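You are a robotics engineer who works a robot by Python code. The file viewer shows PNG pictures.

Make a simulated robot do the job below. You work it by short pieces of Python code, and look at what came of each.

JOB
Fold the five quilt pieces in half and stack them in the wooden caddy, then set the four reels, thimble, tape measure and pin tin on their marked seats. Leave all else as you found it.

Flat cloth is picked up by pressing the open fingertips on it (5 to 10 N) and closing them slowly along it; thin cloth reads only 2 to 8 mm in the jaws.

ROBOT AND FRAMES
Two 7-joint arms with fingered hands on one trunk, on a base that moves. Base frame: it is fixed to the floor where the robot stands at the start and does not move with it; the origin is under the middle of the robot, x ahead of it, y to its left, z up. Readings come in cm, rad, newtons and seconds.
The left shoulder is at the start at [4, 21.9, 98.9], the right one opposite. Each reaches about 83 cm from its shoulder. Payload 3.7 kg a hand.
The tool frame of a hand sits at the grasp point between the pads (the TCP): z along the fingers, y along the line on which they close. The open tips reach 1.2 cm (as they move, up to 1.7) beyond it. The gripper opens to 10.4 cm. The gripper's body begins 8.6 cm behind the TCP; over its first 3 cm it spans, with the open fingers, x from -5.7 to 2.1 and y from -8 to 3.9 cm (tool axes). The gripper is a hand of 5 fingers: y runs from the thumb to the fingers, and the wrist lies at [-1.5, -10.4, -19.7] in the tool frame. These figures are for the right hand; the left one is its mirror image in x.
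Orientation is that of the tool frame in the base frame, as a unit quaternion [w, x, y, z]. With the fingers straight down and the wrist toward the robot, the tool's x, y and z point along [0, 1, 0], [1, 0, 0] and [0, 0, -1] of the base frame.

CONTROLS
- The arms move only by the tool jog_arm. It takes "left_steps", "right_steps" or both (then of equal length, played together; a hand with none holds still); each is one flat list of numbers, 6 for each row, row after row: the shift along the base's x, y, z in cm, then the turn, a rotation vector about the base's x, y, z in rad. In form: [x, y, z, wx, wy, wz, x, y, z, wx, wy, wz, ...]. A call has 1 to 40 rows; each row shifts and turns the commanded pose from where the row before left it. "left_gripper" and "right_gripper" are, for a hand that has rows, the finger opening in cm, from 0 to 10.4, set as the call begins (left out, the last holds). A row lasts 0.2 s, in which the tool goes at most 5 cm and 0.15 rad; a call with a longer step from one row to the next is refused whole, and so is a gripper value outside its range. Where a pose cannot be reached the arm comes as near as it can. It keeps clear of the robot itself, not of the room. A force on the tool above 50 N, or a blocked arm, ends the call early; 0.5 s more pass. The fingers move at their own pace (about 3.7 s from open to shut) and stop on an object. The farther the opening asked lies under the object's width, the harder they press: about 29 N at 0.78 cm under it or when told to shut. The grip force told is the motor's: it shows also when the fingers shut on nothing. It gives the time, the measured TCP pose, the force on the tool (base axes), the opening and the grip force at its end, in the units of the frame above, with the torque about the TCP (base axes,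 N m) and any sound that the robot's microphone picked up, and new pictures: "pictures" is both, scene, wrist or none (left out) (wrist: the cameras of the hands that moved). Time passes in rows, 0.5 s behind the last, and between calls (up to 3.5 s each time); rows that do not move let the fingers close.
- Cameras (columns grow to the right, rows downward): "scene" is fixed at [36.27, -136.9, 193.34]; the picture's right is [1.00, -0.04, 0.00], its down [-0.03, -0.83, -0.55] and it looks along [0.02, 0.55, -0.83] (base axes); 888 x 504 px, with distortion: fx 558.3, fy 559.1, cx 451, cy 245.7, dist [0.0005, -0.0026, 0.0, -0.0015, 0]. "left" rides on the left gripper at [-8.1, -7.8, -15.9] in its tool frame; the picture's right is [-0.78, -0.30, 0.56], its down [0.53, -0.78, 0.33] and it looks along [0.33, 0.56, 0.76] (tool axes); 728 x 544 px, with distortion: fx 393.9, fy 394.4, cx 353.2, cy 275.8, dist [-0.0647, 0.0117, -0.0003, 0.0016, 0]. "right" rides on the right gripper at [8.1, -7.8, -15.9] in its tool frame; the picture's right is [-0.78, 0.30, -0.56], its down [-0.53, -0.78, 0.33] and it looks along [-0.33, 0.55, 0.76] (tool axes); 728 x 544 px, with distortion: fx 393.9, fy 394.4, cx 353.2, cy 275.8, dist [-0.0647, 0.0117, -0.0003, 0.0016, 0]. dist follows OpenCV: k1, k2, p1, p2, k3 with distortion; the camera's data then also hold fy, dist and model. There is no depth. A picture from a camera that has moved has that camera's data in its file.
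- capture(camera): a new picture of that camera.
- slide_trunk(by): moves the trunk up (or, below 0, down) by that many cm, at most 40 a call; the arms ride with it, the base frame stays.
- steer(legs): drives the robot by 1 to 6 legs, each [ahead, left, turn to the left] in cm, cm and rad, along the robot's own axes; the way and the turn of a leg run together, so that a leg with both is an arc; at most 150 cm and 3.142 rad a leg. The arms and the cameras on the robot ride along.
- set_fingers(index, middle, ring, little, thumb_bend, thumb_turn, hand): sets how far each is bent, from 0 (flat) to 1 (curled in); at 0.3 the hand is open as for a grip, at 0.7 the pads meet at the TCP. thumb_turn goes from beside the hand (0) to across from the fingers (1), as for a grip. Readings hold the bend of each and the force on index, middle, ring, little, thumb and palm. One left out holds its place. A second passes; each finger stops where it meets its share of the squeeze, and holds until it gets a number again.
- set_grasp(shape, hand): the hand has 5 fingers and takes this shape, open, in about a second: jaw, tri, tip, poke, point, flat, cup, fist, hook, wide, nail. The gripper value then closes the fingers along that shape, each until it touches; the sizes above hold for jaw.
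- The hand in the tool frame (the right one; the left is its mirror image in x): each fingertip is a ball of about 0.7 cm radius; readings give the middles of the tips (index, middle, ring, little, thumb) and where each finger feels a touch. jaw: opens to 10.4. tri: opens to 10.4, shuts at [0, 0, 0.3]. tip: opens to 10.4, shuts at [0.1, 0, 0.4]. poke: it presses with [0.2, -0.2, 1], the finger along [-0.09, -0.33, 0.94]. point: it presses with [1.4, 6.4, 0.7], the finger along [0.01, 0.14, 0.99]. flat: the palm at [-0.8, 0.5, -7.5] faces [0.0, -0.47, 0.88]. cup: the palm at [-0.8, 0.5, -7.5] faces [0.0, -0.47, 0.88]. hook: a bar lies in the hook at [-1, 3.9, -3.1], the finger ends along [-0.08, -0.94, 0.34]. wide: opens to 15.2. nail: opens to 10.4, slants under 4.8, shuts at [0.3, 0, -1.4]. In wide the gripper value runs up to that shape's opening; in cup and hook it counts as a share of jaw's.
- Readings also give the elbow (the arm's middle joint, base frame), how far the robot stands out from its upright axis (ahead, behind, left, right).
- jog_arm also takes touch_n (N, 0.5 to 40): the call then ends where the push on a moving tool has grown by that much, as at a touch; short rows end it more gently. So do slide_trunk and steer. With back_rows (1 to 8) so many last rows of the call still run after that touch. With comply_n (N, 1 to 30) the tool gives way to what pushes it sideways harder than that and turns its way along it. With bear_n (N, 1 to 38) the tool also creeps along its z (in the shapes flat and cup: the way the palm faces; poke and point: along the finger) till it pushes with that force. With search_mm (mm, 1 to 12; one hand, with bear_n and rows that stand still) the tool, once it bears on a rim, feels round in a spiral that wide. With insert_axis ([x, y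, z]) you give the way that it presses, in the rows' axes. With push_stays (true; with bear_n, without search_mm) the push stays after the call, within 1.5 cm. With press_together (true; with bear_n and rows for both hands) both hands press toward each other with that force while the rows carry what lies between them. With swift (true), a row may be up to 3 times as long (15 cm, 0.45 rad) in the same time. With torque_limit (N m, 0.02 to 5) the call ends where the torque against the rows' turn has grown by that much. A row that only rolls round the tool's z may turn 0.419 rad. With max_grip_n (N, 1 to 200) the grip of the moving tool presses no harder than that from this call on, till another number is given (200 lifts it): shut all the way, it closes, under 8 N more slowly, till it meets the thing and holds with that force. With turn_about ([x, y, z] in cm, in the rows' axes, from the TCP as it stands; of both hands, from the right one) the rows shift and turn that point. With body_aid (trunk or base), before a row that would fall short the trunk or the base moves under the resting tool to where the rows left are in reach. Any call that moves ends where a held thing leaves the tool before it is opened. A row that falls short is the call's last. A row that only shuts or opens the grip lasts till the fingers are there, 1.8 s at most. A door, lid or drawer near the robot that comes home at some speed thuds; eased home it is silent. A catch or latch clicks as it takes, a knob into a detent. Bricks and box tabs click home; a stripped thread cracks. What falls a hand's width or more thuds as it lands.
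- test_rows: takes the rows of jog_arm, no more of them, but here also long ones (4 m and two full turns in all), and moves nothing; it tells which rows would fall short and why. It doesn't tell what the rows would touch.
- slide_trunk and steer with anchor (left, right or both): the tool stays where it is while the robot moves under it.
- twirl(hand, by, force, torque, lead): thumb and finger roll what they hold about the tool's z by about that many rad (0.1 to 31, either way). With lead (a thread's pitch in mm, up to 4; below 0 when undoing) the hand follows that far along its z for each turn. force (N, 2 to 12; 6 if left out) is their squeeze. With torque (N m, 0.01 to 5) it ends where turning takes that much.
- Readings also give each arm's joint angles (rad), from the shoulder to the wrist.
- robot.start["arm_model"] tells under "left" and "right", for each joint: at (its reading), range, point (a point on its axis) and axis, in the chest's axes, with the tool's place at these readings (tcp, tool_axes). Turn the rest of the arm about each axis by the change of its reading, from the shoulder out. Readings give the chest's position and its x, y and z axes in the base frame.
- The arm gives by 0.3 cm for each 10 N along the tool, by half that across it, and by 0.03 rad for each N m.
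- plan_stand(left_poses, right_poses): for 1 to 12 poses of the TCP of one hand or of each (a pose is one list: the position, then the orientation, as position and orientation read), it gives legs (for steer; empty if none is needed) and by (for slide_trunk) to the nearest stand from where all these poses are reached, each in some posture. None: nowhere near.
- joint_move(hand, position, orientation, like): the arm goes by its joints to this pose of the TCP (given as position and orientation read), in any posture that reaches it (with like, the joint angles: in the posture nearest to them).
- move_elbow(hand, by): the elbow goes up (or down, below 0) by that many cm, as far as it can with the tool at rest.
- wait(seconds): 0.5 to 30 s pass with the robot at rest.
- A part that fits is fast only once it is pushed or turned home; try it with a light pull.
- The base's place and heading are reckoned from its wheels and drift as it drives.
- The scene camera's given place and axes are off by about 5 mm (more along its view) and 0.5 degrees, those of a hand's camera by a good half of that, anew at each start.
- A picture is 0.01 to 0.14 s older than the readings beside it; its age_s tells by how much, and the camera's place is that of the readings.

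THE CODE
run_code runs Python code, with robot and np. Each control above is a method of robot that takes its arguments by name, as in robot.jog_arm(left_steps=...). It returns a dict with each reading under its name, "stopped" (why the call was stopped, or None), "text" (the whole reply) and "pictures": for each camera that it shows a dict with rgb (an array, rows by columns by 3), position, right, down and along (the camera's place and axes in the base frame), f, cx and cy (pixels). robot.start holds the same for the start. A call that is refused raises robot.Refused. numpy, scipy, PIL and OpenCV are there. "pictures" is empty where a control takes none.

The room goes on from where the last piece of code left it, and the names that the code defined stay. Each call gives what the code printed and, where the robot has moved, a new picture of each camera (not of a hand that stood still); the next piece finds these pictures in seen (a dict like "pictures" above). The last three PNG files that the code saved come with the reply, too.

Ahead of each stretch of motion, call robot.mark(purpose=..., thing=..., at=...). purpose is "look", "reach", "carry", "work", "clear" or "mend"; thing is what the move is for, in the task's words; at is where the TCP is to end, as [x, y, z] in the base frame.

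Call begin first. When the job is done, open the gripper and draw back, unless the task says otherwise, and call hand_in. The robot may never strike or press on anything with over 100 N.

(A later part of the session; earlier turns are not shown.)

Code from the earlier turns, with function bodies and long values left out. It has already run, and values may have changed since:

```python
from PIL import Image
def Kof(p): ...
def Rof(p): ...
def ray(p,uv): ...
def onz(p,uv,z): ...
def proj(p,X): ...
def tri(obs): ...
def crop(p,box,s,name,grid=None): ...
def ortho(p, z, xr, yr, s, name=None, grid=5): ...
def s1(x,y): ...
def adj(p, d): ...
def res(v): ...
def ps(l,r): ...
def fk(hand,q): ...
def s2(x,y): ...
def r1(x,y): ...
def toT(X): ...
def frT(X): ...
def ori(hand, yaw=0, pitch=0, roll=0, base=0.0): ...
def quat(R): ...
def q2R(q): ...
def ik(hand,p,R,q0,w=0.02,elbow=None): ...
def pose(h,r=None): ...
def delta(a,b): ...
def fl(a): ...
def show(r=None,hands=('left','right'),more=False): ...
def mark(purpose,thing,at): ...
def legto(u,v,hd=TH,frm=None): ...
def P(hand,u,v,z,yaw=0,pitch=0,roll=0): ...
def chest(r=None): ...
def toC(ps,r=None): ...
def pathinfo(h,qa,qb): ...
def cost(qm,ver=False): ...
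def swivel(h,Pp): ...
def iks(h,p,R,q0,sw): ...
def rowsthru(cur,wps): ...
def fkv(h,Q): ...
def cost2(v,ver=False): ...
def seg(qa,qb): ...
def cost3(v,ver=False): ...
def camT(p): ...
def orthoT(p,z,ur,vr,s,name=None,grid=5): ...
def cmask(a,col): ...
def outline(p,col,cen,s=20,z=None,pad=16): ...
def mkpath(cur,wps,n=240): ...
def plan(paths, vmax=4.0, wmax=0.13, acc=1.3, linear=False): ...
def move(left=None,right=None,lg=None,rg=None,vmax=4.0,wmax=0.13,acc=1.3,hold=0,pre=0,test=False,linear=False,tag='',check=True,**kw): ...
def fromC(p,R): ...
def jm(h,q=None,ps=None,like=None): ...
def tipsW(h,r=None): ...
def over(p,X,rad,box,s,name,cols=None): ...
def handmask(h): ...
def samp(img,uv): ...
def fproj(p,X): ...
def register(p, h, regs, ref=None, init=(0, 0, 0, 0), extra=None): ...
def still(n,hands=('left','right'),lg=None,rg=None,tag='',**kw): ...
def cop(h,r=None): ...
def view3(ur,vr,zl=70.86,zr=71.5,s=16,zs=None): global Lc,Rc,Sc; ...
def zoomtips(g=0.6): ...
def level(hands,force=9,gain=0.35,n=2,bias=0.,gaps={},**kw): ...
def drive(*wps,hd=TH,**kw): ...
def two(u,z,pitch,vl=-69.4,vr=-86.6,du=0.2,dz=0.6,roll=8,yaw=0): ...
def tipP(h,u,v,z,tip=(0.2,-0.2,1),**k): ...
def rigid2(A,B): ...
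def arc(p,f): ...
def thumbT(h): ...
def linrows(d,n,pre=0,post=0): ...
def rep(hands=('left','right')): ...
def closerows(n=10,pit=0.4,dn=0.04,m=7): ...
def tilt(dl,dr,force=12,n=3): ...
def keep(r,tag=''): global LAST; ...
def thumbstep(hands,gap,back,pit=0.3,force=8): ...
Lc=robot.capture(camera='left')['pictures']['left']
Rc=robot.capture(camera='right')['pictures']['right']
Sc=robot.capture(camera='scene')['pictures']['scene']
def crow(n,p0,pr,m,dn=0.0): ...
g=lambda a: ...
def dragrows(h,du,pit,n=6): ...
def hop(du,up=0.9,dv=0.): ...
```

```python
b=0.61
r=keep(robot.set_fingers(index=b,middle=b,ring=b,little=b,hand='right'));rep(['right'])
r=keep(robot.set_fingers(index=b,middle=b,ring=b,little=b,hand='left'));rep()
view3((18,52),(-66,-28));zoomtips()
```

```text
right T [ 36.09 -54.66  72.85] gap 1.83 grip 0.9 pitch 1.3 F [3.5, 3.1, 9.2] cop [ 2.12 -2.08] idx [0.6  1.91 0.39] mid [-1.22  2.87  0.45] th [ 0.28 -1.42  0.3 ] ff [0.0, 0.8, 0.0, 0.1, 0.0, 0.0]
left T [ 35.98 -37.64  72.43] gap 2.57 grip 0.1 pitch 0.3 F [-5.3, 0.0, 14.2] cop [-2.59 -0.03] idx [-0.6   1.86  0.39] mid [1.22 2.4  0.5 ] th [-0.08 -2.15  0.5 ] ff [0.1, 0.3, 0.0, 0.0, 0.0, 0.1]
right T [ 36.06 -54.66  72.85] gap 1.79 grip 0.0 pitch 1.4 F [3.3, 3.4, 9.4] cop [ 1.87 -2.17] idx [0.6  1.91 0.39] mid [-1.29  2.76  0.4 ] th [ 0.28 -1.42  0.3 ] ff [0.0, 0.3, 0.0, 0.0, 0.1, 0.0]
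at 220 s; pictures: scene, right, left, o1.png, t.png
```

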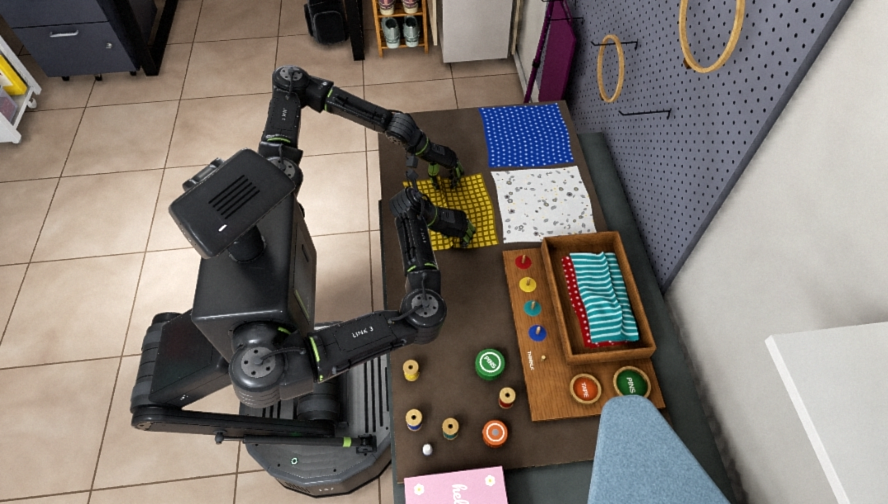

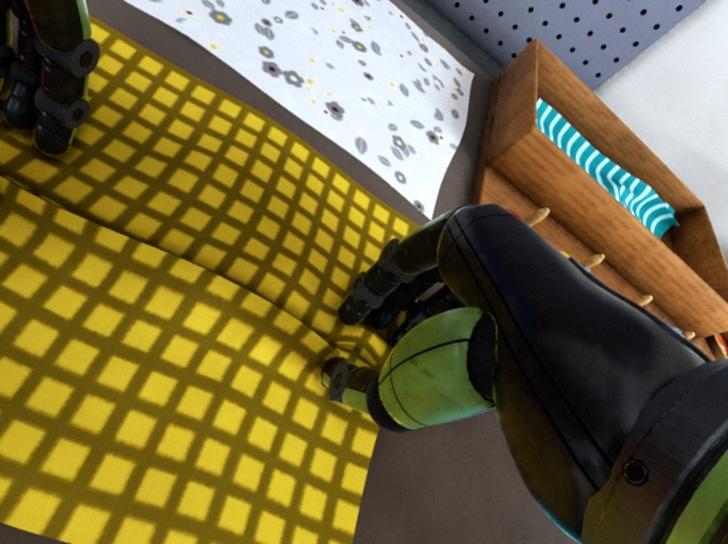

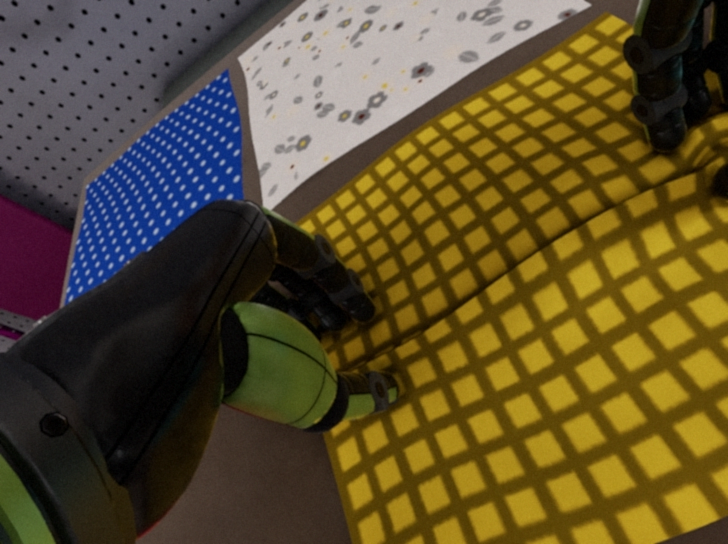

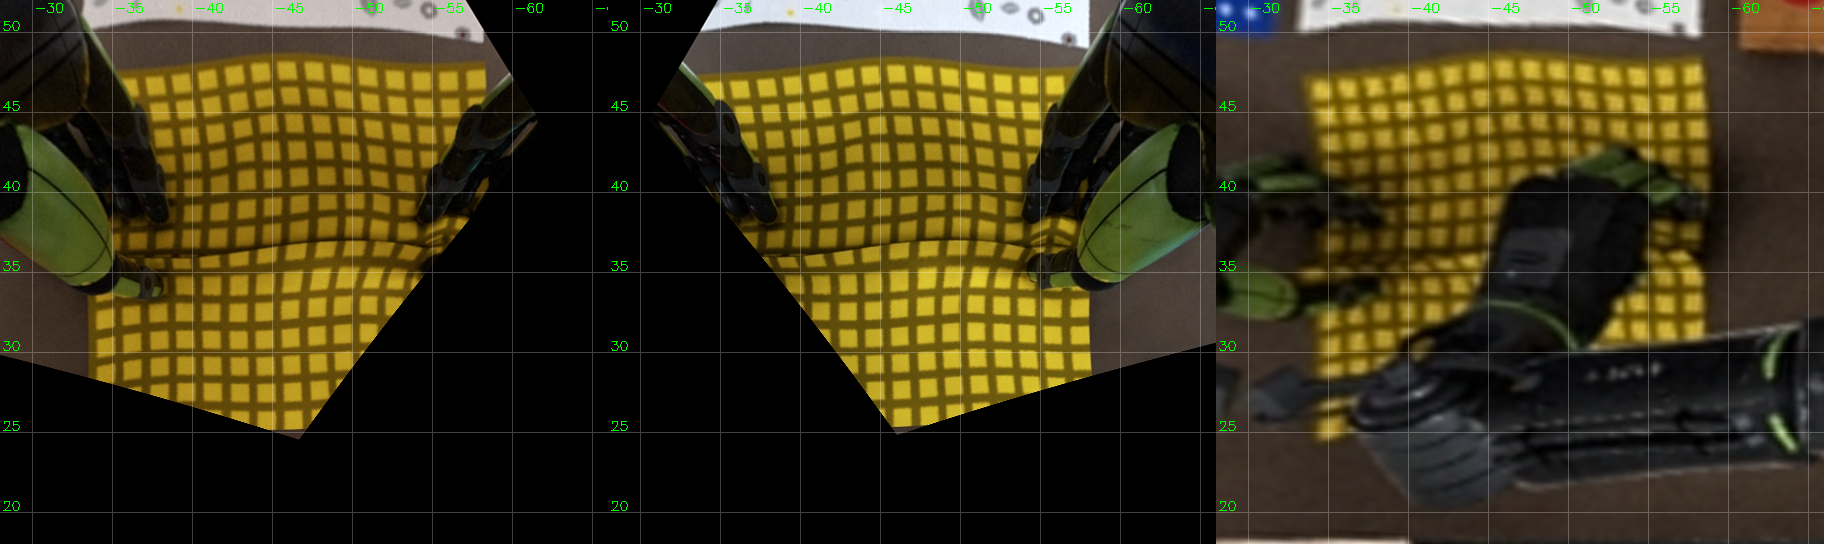

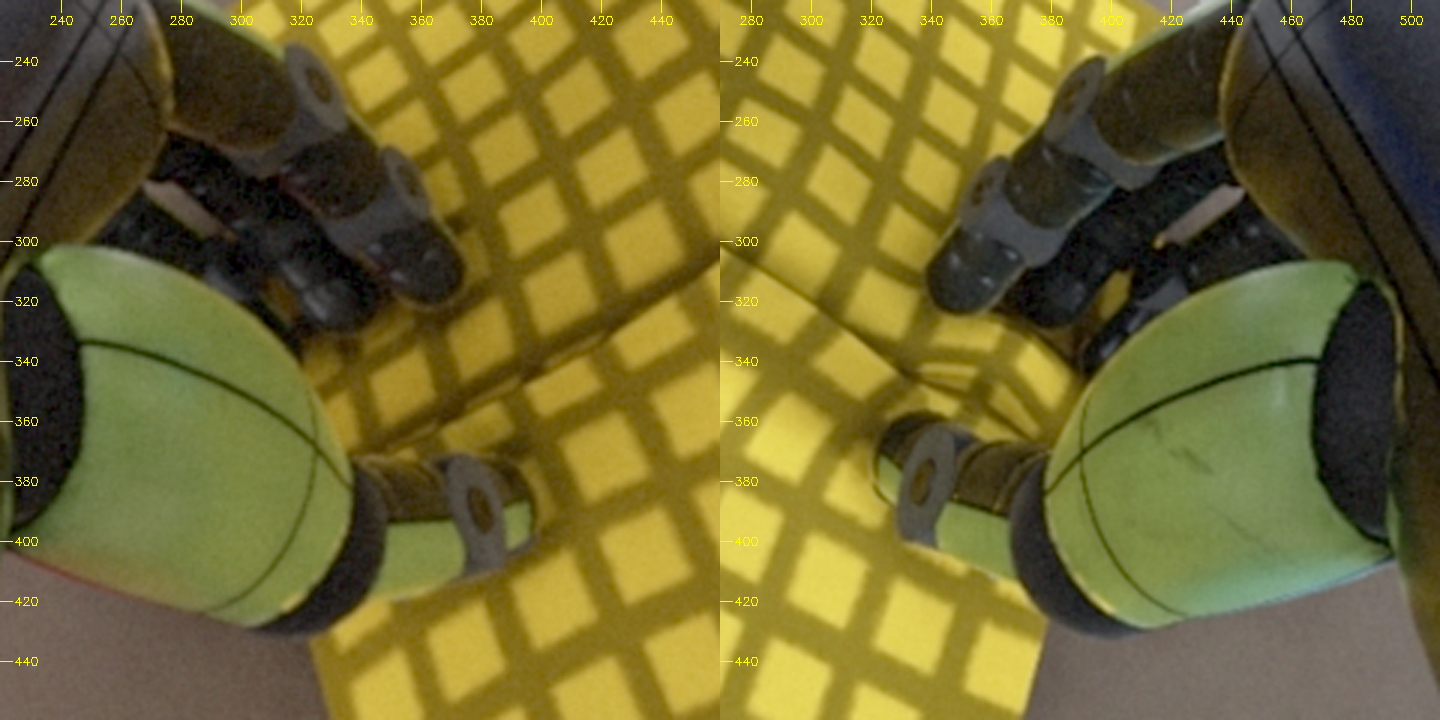

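```python
def shutrows(fw,p0,pr,n=10,m=6):
    rows=np.zeros((n,6));rows[:m,:3]=frT([fw/m,0,0]);rows[:m,2]=-0.02
    ang=np.zeros(n);ang[0]=p0;ang[1:m]=pr;rows[:,3:]=np.array([frT([0,-np.radians(a),0]) for a in ang]);return fl(rows)
r=keep(robot.jog_arm(left_steps=shutrows(1.3,0.4,0.2),right_steps=shutrows(1.3,0.9,0.2),left_gripper=0.,right_gripper=0.,max_grip_n=10,bear_n=8));rep()
view3((18,52),(-66,-28));zoomtips()
```

```text
left T [ 37.38 -37.54  72.31] gap 0.04 grip 10.0 pitch 2.1 F [-2.9, 0.8, 8.9] cop [-0.86 -0.16] idx [-0.57 -0.01  0.4 ] mid [1.04 0.29 0.41] th [-0.06 -1.42  0.31] ff [0.1, 1.1, 0.0, 0.2, 0.0, 0.0]
right T [ 37.12 -54.68  72.68] gap 0.82 grip 10.4 pitch 2.0 F [-2.3, 0.3, 6.6] cop [-1.3  -0.72] idx [0.62 0.33 0.43] mid [-1.11  1.78  0.27] th [-0.07 -1.01  0.2 ] ff [0.1, 0.1, 0.0, 0.1, 0.0, 0.1]
at 222 s; pictures: scene, right, left, o1.png, t.png
```

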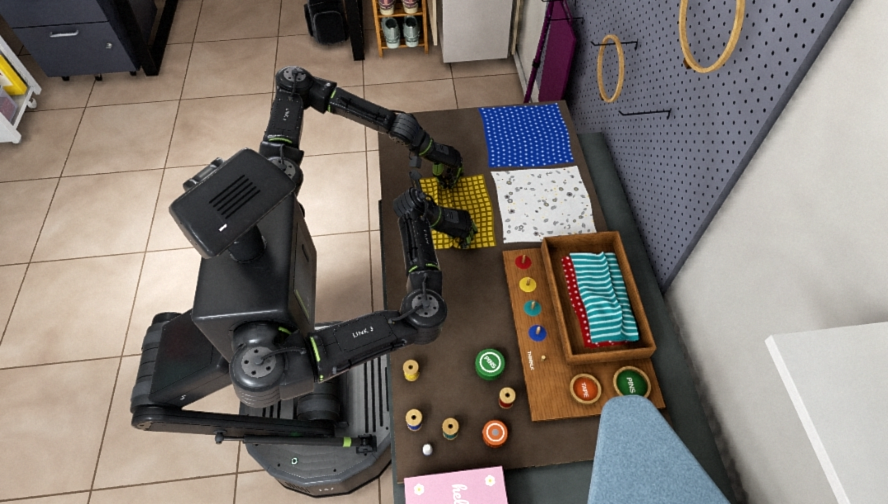

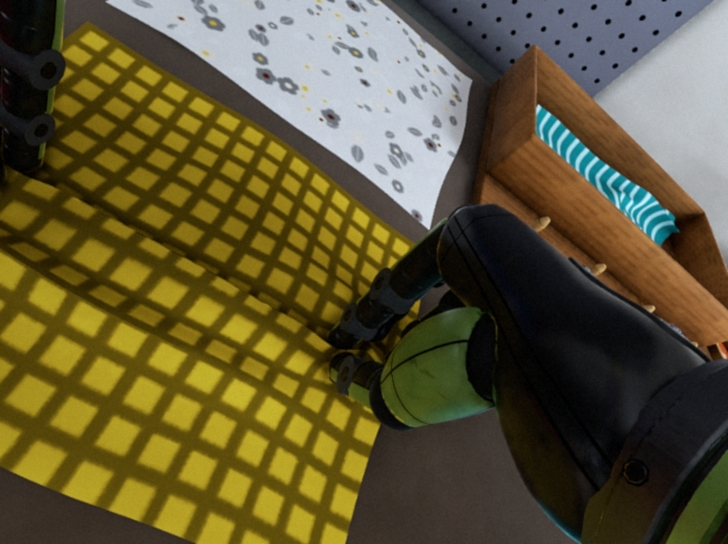

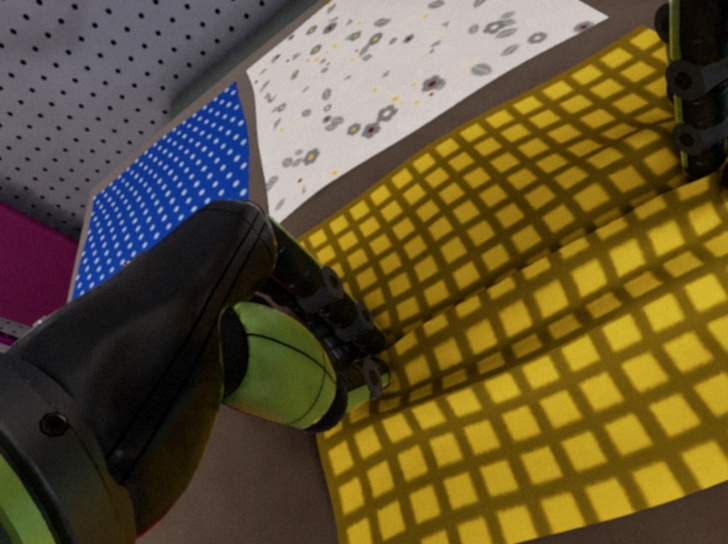

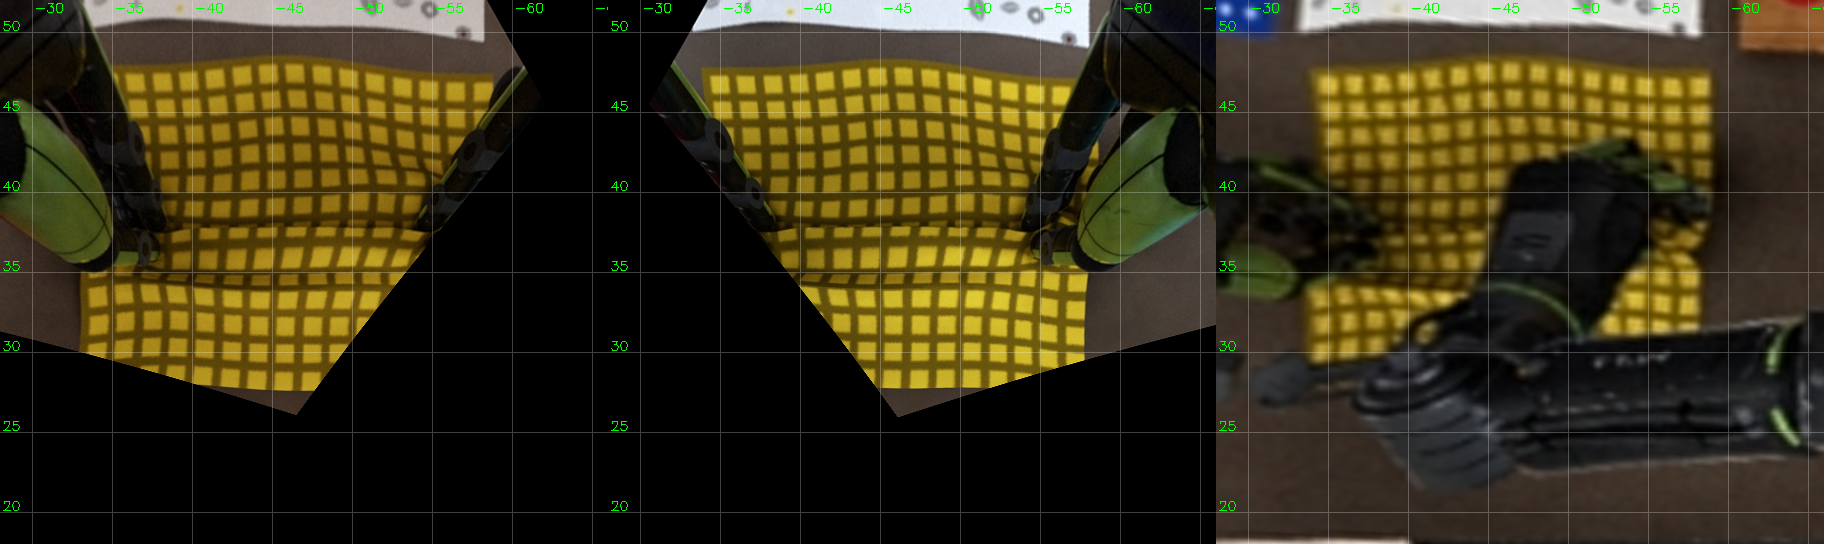

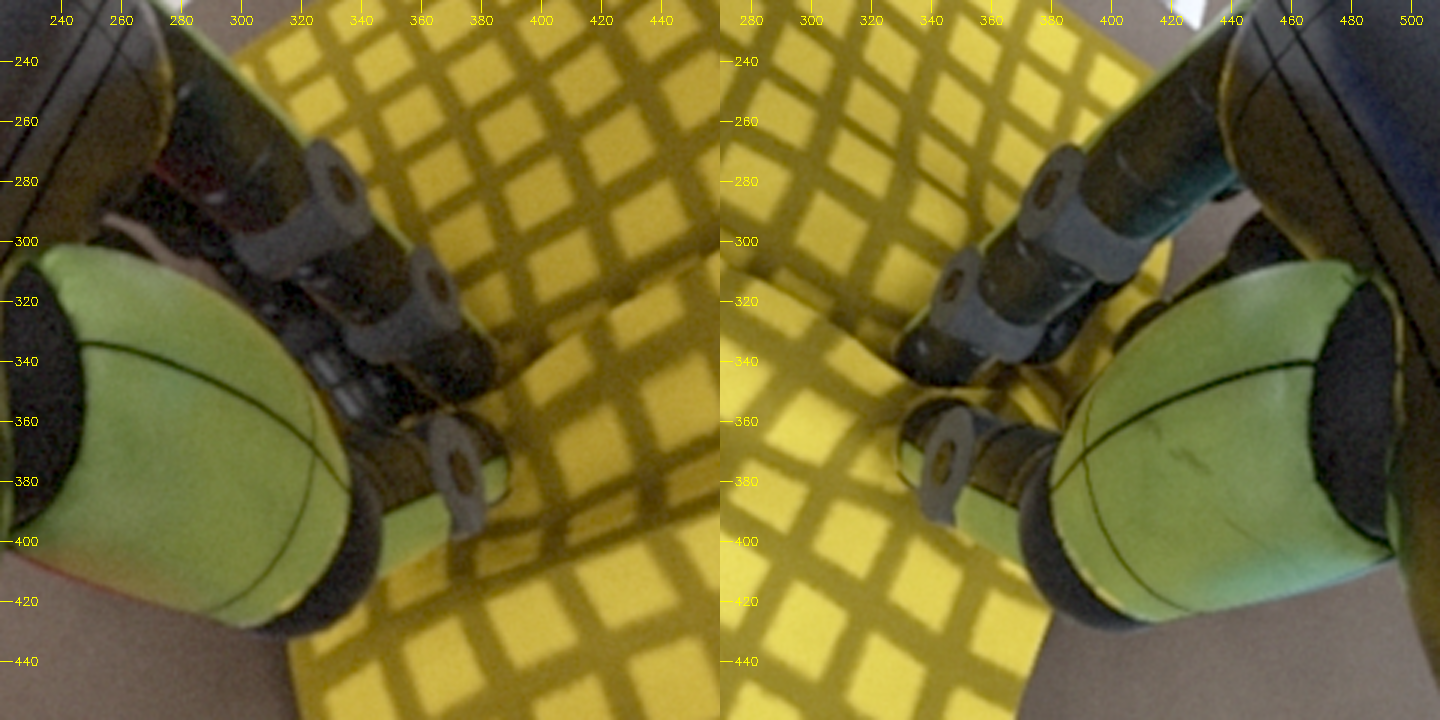

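```python
mark('carry','yellow quilt piece',frT([37.3,-46.1,77]))
r=move([P('left',37.3,-37.7,77.0,roll=7,pitch=2)],[P('right',37.1,-54.6,77.5,roll=7,pitch=2)],vmax=1.0,acc=0.4,hold=2,max_grip_n=12);rep()
view3((18,52),(-66,-28));zoomtips()
```

```text
left T [ 37.36 -37.72  76.56] gap 0.0 grip 11.7 pitch 1.8 F [0.0, -0.9, -0.1] cop - idx [-0.53  0.14  0.37] mid [1.07 0.23 0.39] th [-0.1  -1.2   0.37] ff [0.0, 0.0, 0.1, 0.1, 0.0, 0.1]
right T [ 37.35 -54.66  77.01] gap 0.08 grip 12.2 pitch 2.5 F [0.4, 1.6, -0.3] cop - idx [ 0.71 -0.12  0.21] mid [-1.06  1.5   0.37] th [-0.44 -0.1   0.09] ff [0.1, 0.0, 0.0, 0.1, 0.0, 0.0]
at 224 s; pictures: scene, right, left, o1.png, t.png
```

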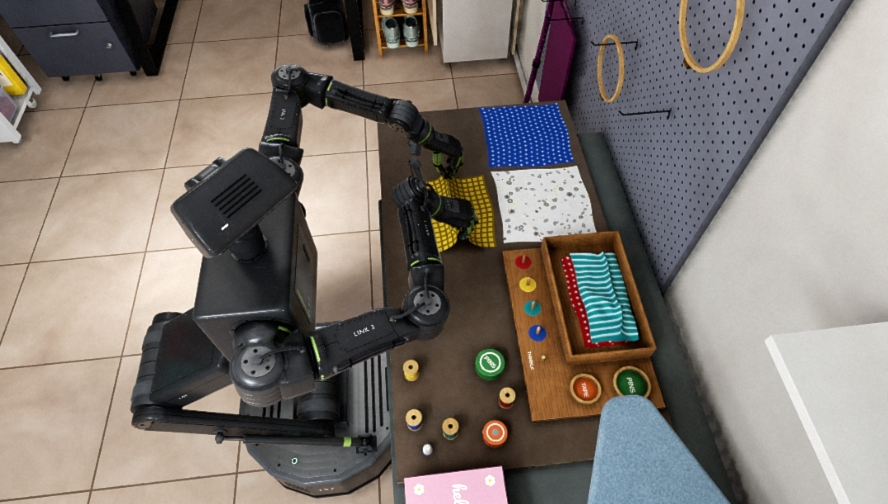

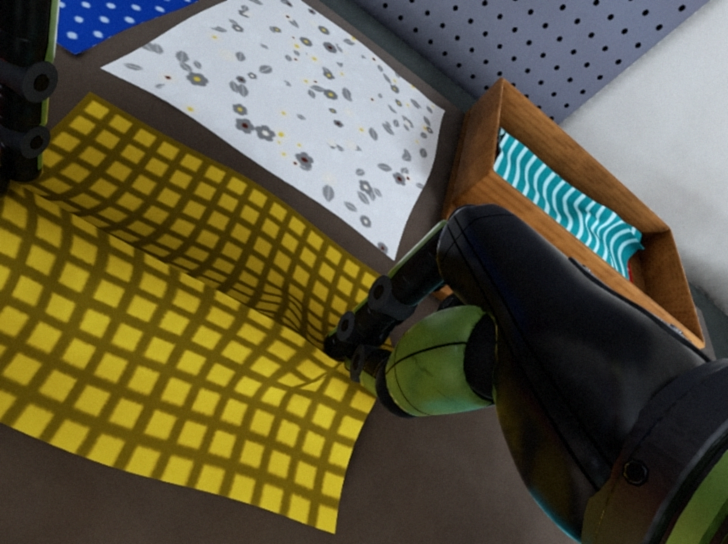

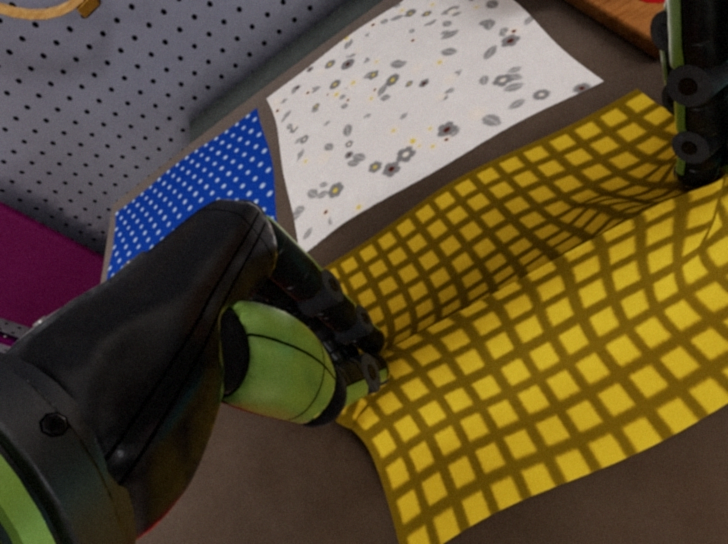

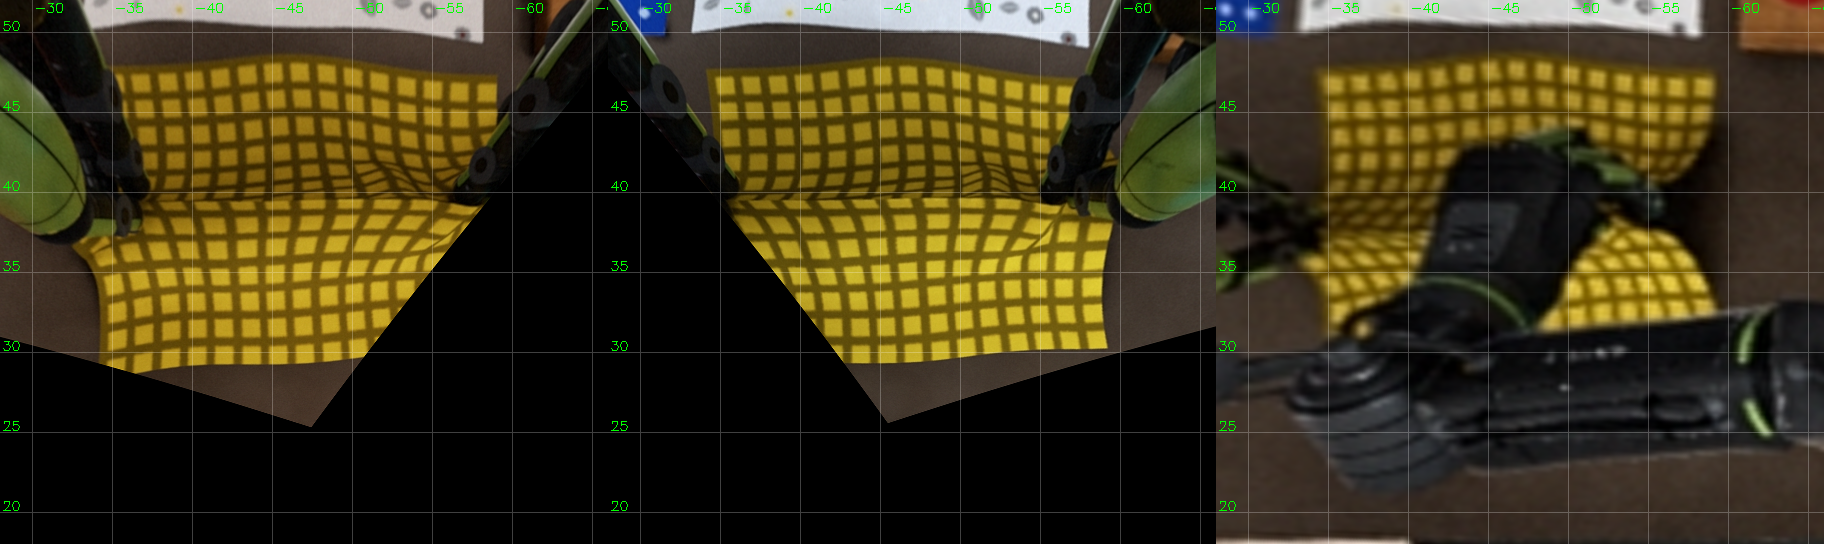

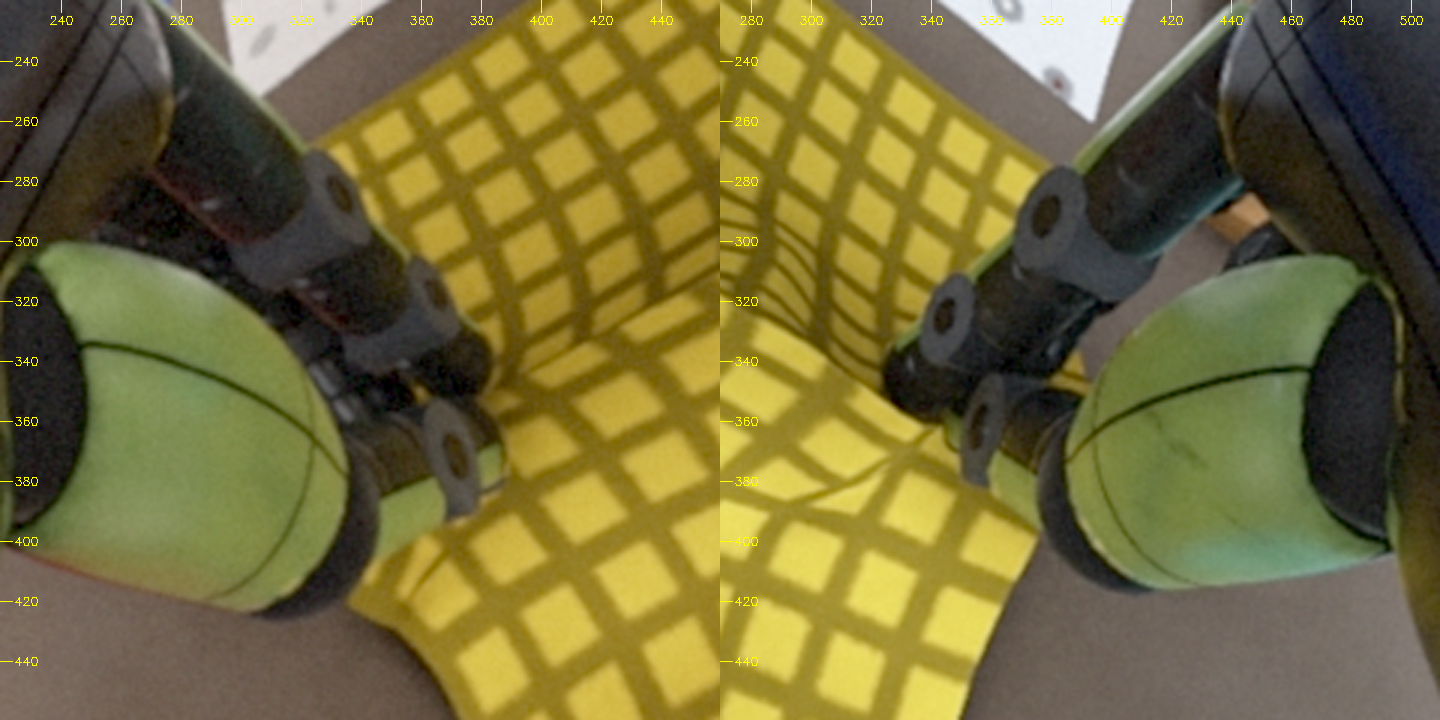

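```python
g=lambda a:(255*(a/255.)**0.7).astype('u1')
a=crop(g(Lc['rgb']),(300,150,728,544),2.2,'t.png',40);b=crop(g(Rc['rgb']),(0,150,428,544),2.2,'t.png',40);Image.fromarray(np.hstack([a,b])).save('t.png')
crop(Sc['rgb'],(400,150,520,270),8,'s.png',20)
```

```text
at 224 s; pictures: t.png, s.png
```

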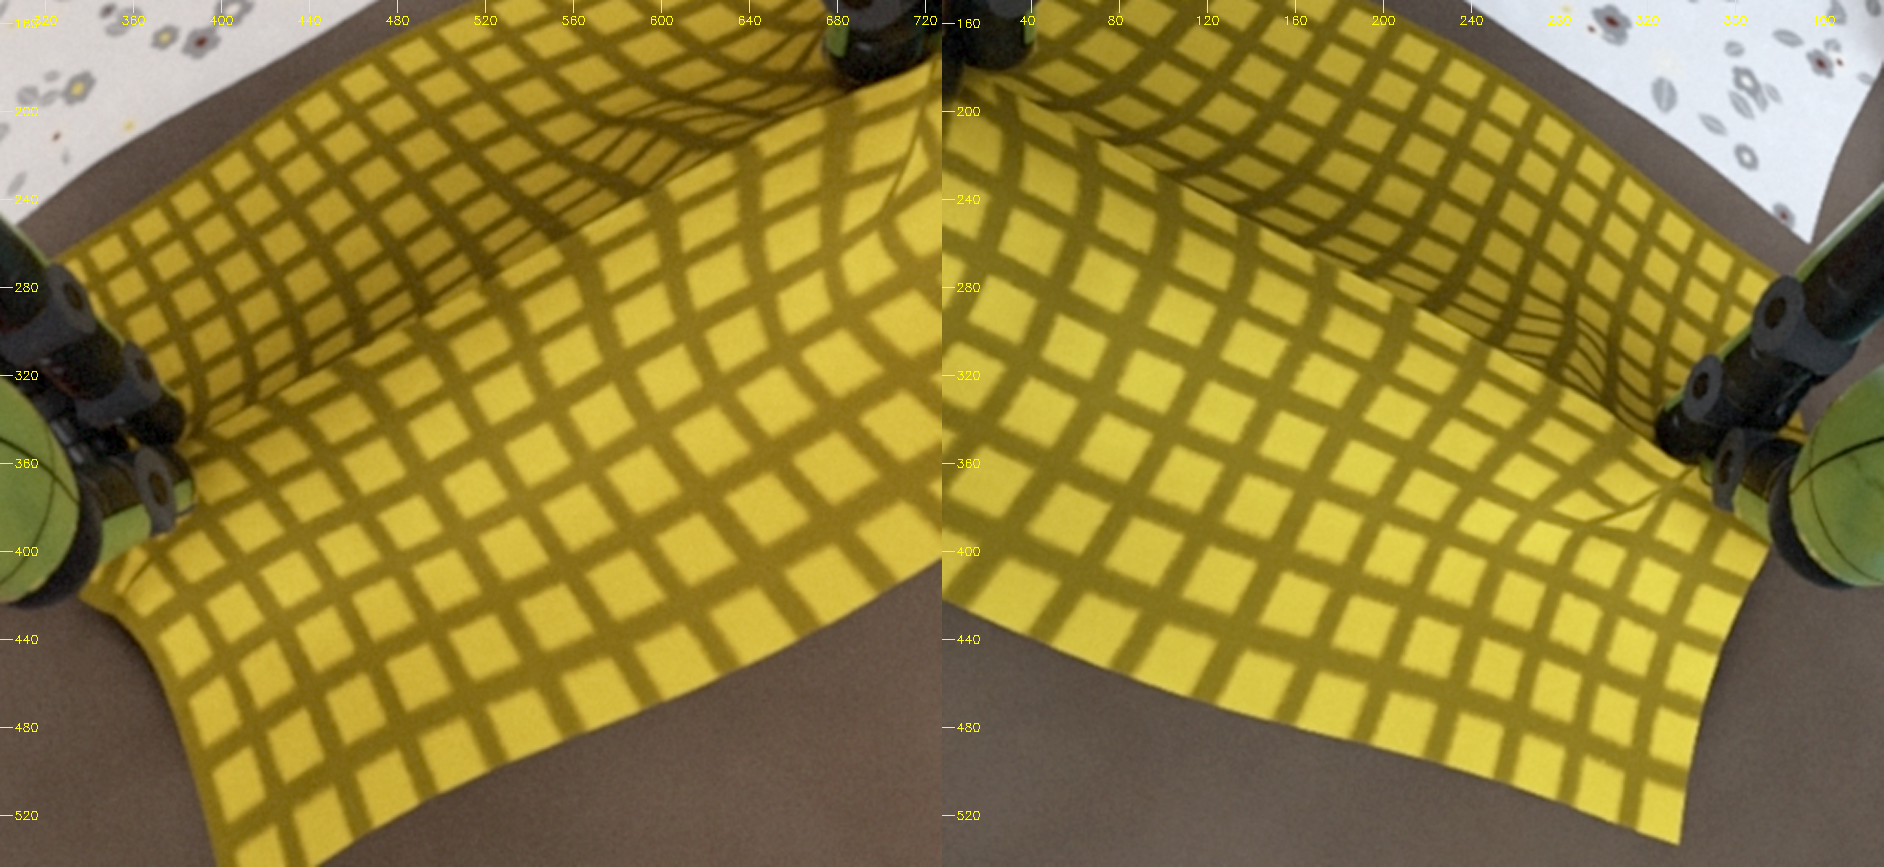

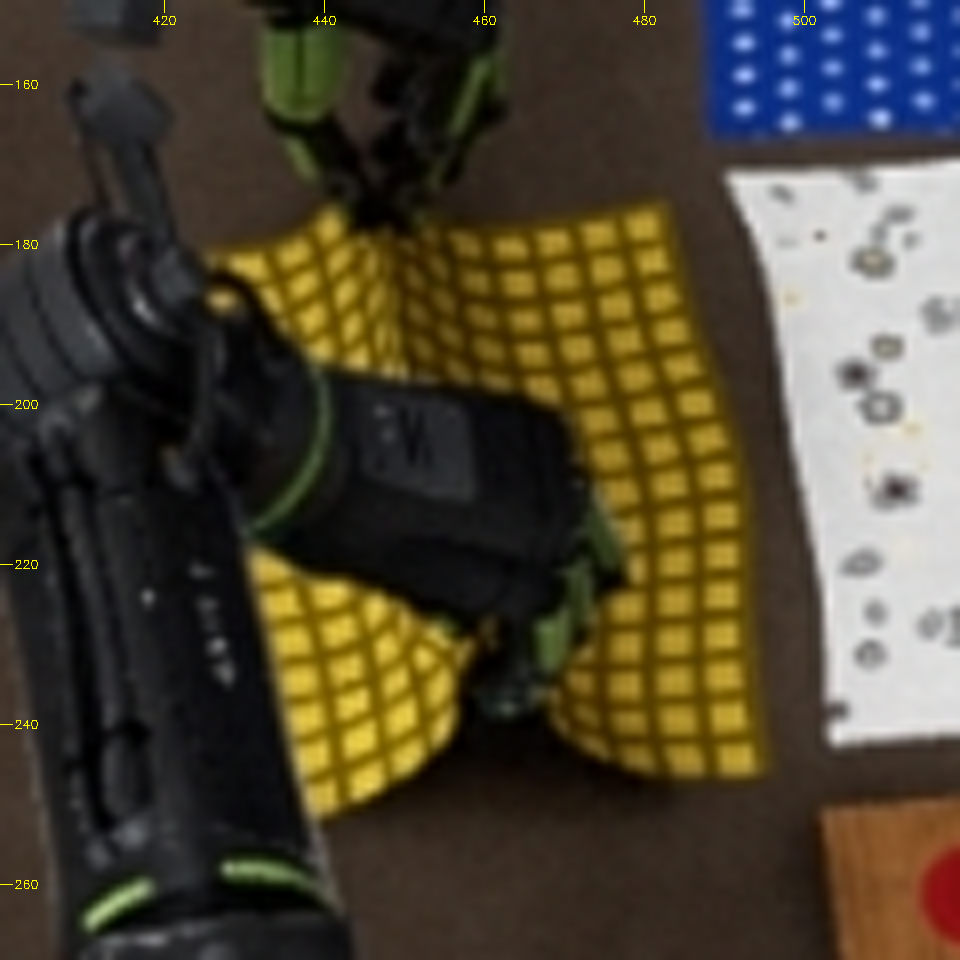

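```python
mark('mend','yellow quilt piece',frT([38,-37.6,73.9]))
r=move([P('left',37.6,-37.5,73.9,roll=6,pitch=0.5)],[P('right',37.5,-54.66,74.6,roll=7,pitch=2.5)],vmax=1.0,acc=0.5)
rows=np.zeros((6,6));rows[1:5,:3]=frT([0.1,0,0])
r=keep(robot.jog_arm(left_steps=fl(rows),left_gripper=3.2));rep()
view3((18,52),(-66,-28));zoomtips();crop(Sc['rgb'],(400,150,520,270),8,'s.png',20)
```

```text
left T [ 38.03 -37.47  73.89] gap 3.16 grip 0.0 pitch 0.4 F [0.0, 0.3, -0.2] cop - idx [-0.53  2.3   0.39] mid [1.08 2.29 0.42] th [-0.05 -2.38  0.32] ff [0.0, 0.1, 0.0, 0.0, 0.0, 0.0]
right T [ 37.47 -54.68  74.58] gap 0.0 grip 11.8 pitch 2.0 F [0.4, 0.2, -0.2] cop - idx [ 0.69 -0.3   0.16] mid [-1.09  1.57  0.29] th [-0.6  -0.02  0.06] ff [0.0, 0.0, 0.1, 0.0, 0.0, 0.1]
at 228 s; pictures: scene, right, left, o1.png, t.png, s.png
```

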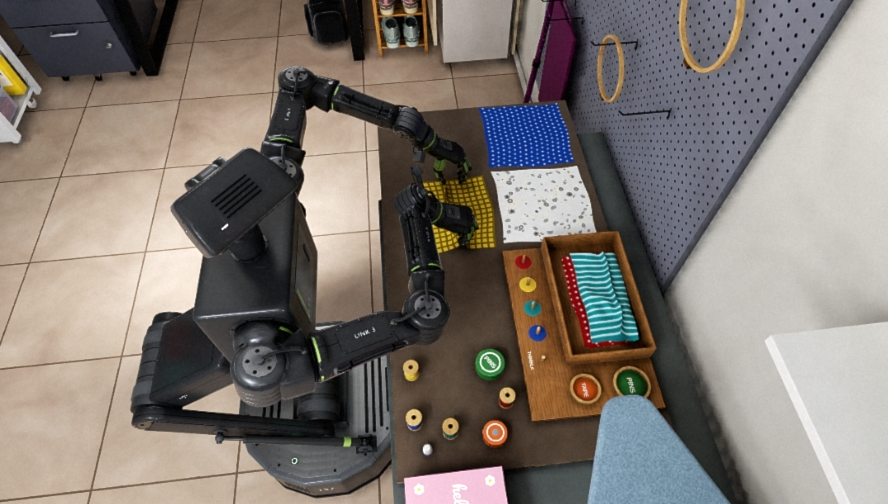

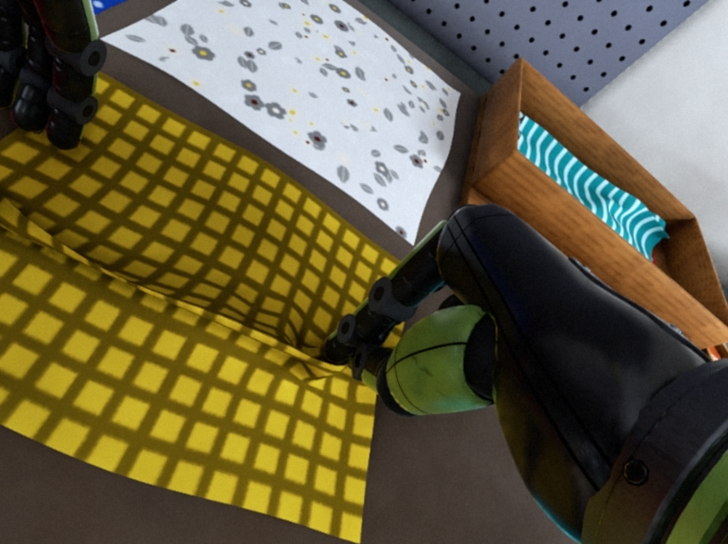

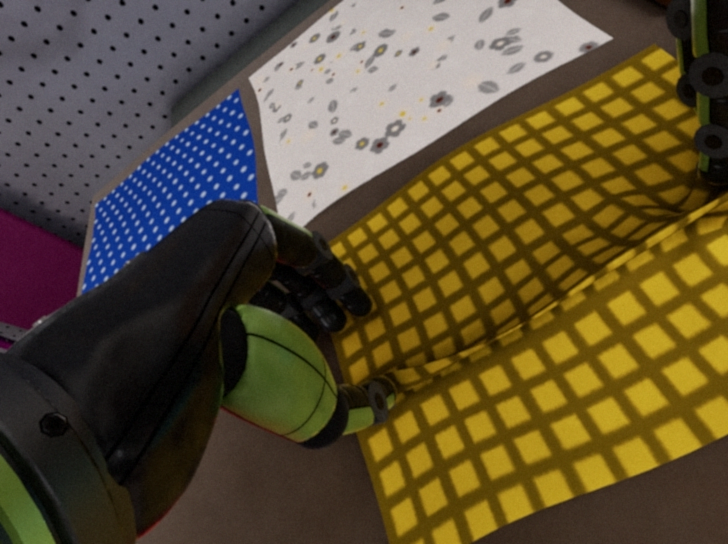

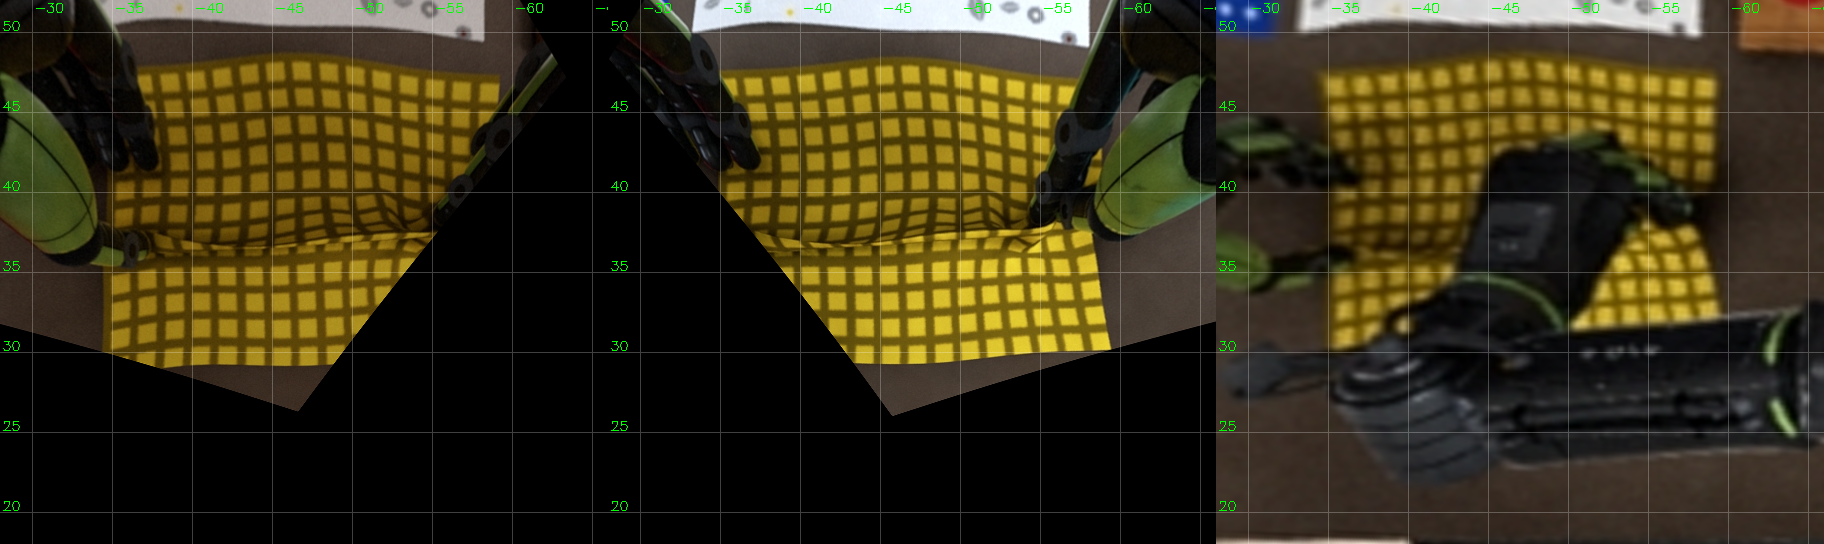

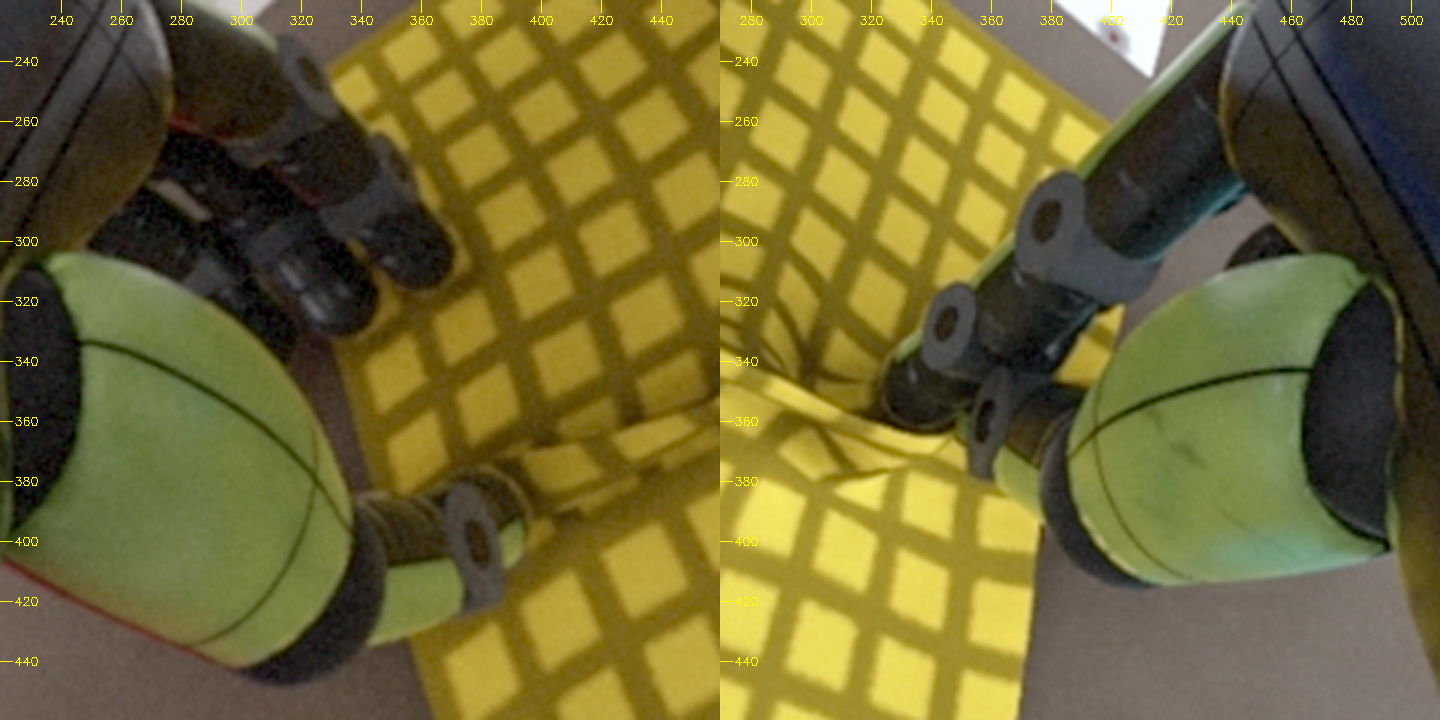

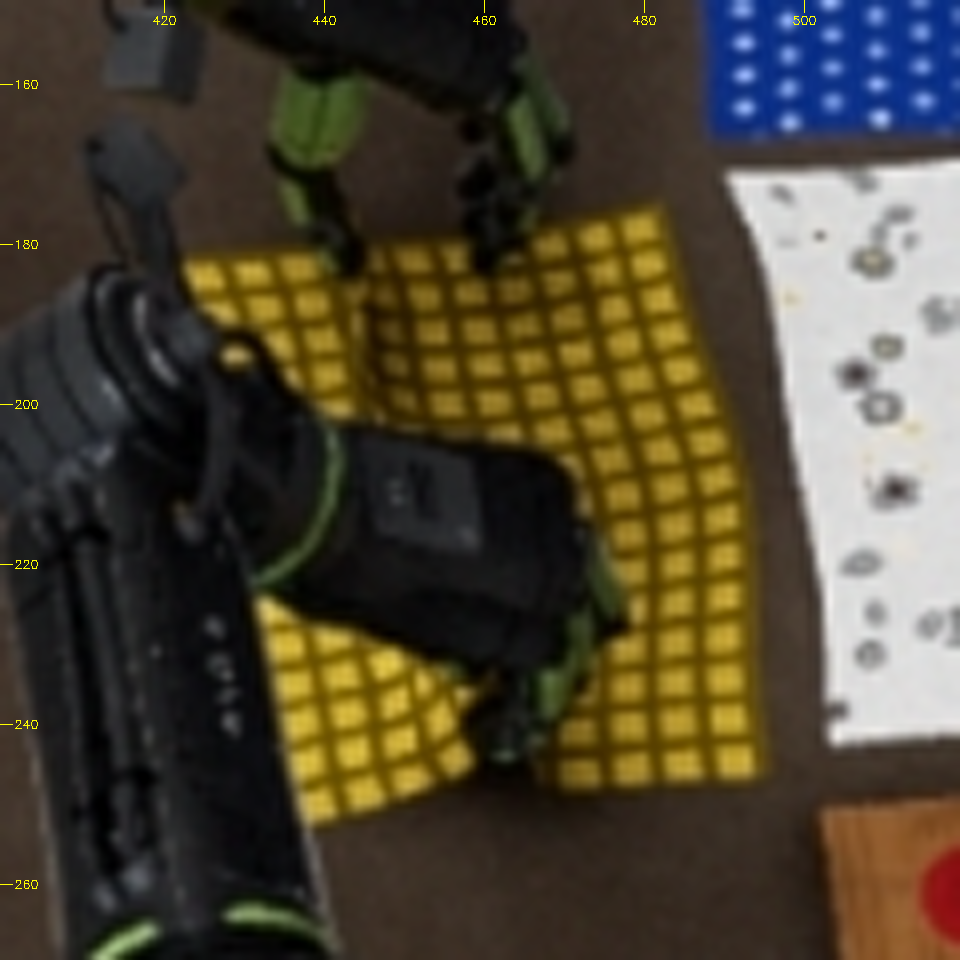

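```python
r=move([P('left',36.5,-38.3,73.8,roll=6,pitch=0.8),P('left',36.4,-38.3,72.6,roll=6,pitch=0.8)],lg=4.6,vmax=1.0,acc=0.6)
r=still(3,['left'],bear_n=9);rep(['left'])
rows=np.zeros((8,6));rows[:6,:3]=frT([-1.75/6,0,0])
r=keep(robot.jog_arm(left_steps=fl(rows),left_gripper=8.1,bear_n=8));rep()
view3((18,52),(-66,-28));crop(Sc['rgb'],(400,150,520,270),8,'s.png',20)
```

```text
left T [ 36.45 -38.35  72.28] gap 4.72 grip 0.0 pitch 0.9 F [-1.3, 0.8, 9.9] cop [-2.97  0.12] idx [-0.65  2.95  0.34] mid [1.11 3.04 0.42] th [ 0.05 -3.26  0.28] ff [0.1, 0.9, 0.0, 0.1, 0.3, 0.1]
left T [ 34.78 -38.42  72.31] gap 7.37 grip 0.4 pitch 0.9 F [1.2, -0.2, 7.2] cop [-4.22  0.2 ] idx [-0.62  4.46  0.39] mid [1.1  4.51 0.33] th [ 0.05 -4.39  0.22] ff [0.0, 0.5, 0.0, 0.1, 0.0, 0.0]
right T [ 37.42 -54.69  74.61] gap 0.0 grip 11.5 pitch 2.0 F [0.6, 0.8, -0.2] cop - idx [ 0.69 -0.3   0.16] mid [-1.09  1.57  0.29] th [-0.6  -0.02  0.06] ff [0.0, 0.0, 0.0, 0.1, 0.0, 0.0]
at 232 s; pictures: scene, left, o1.png, s.png
```

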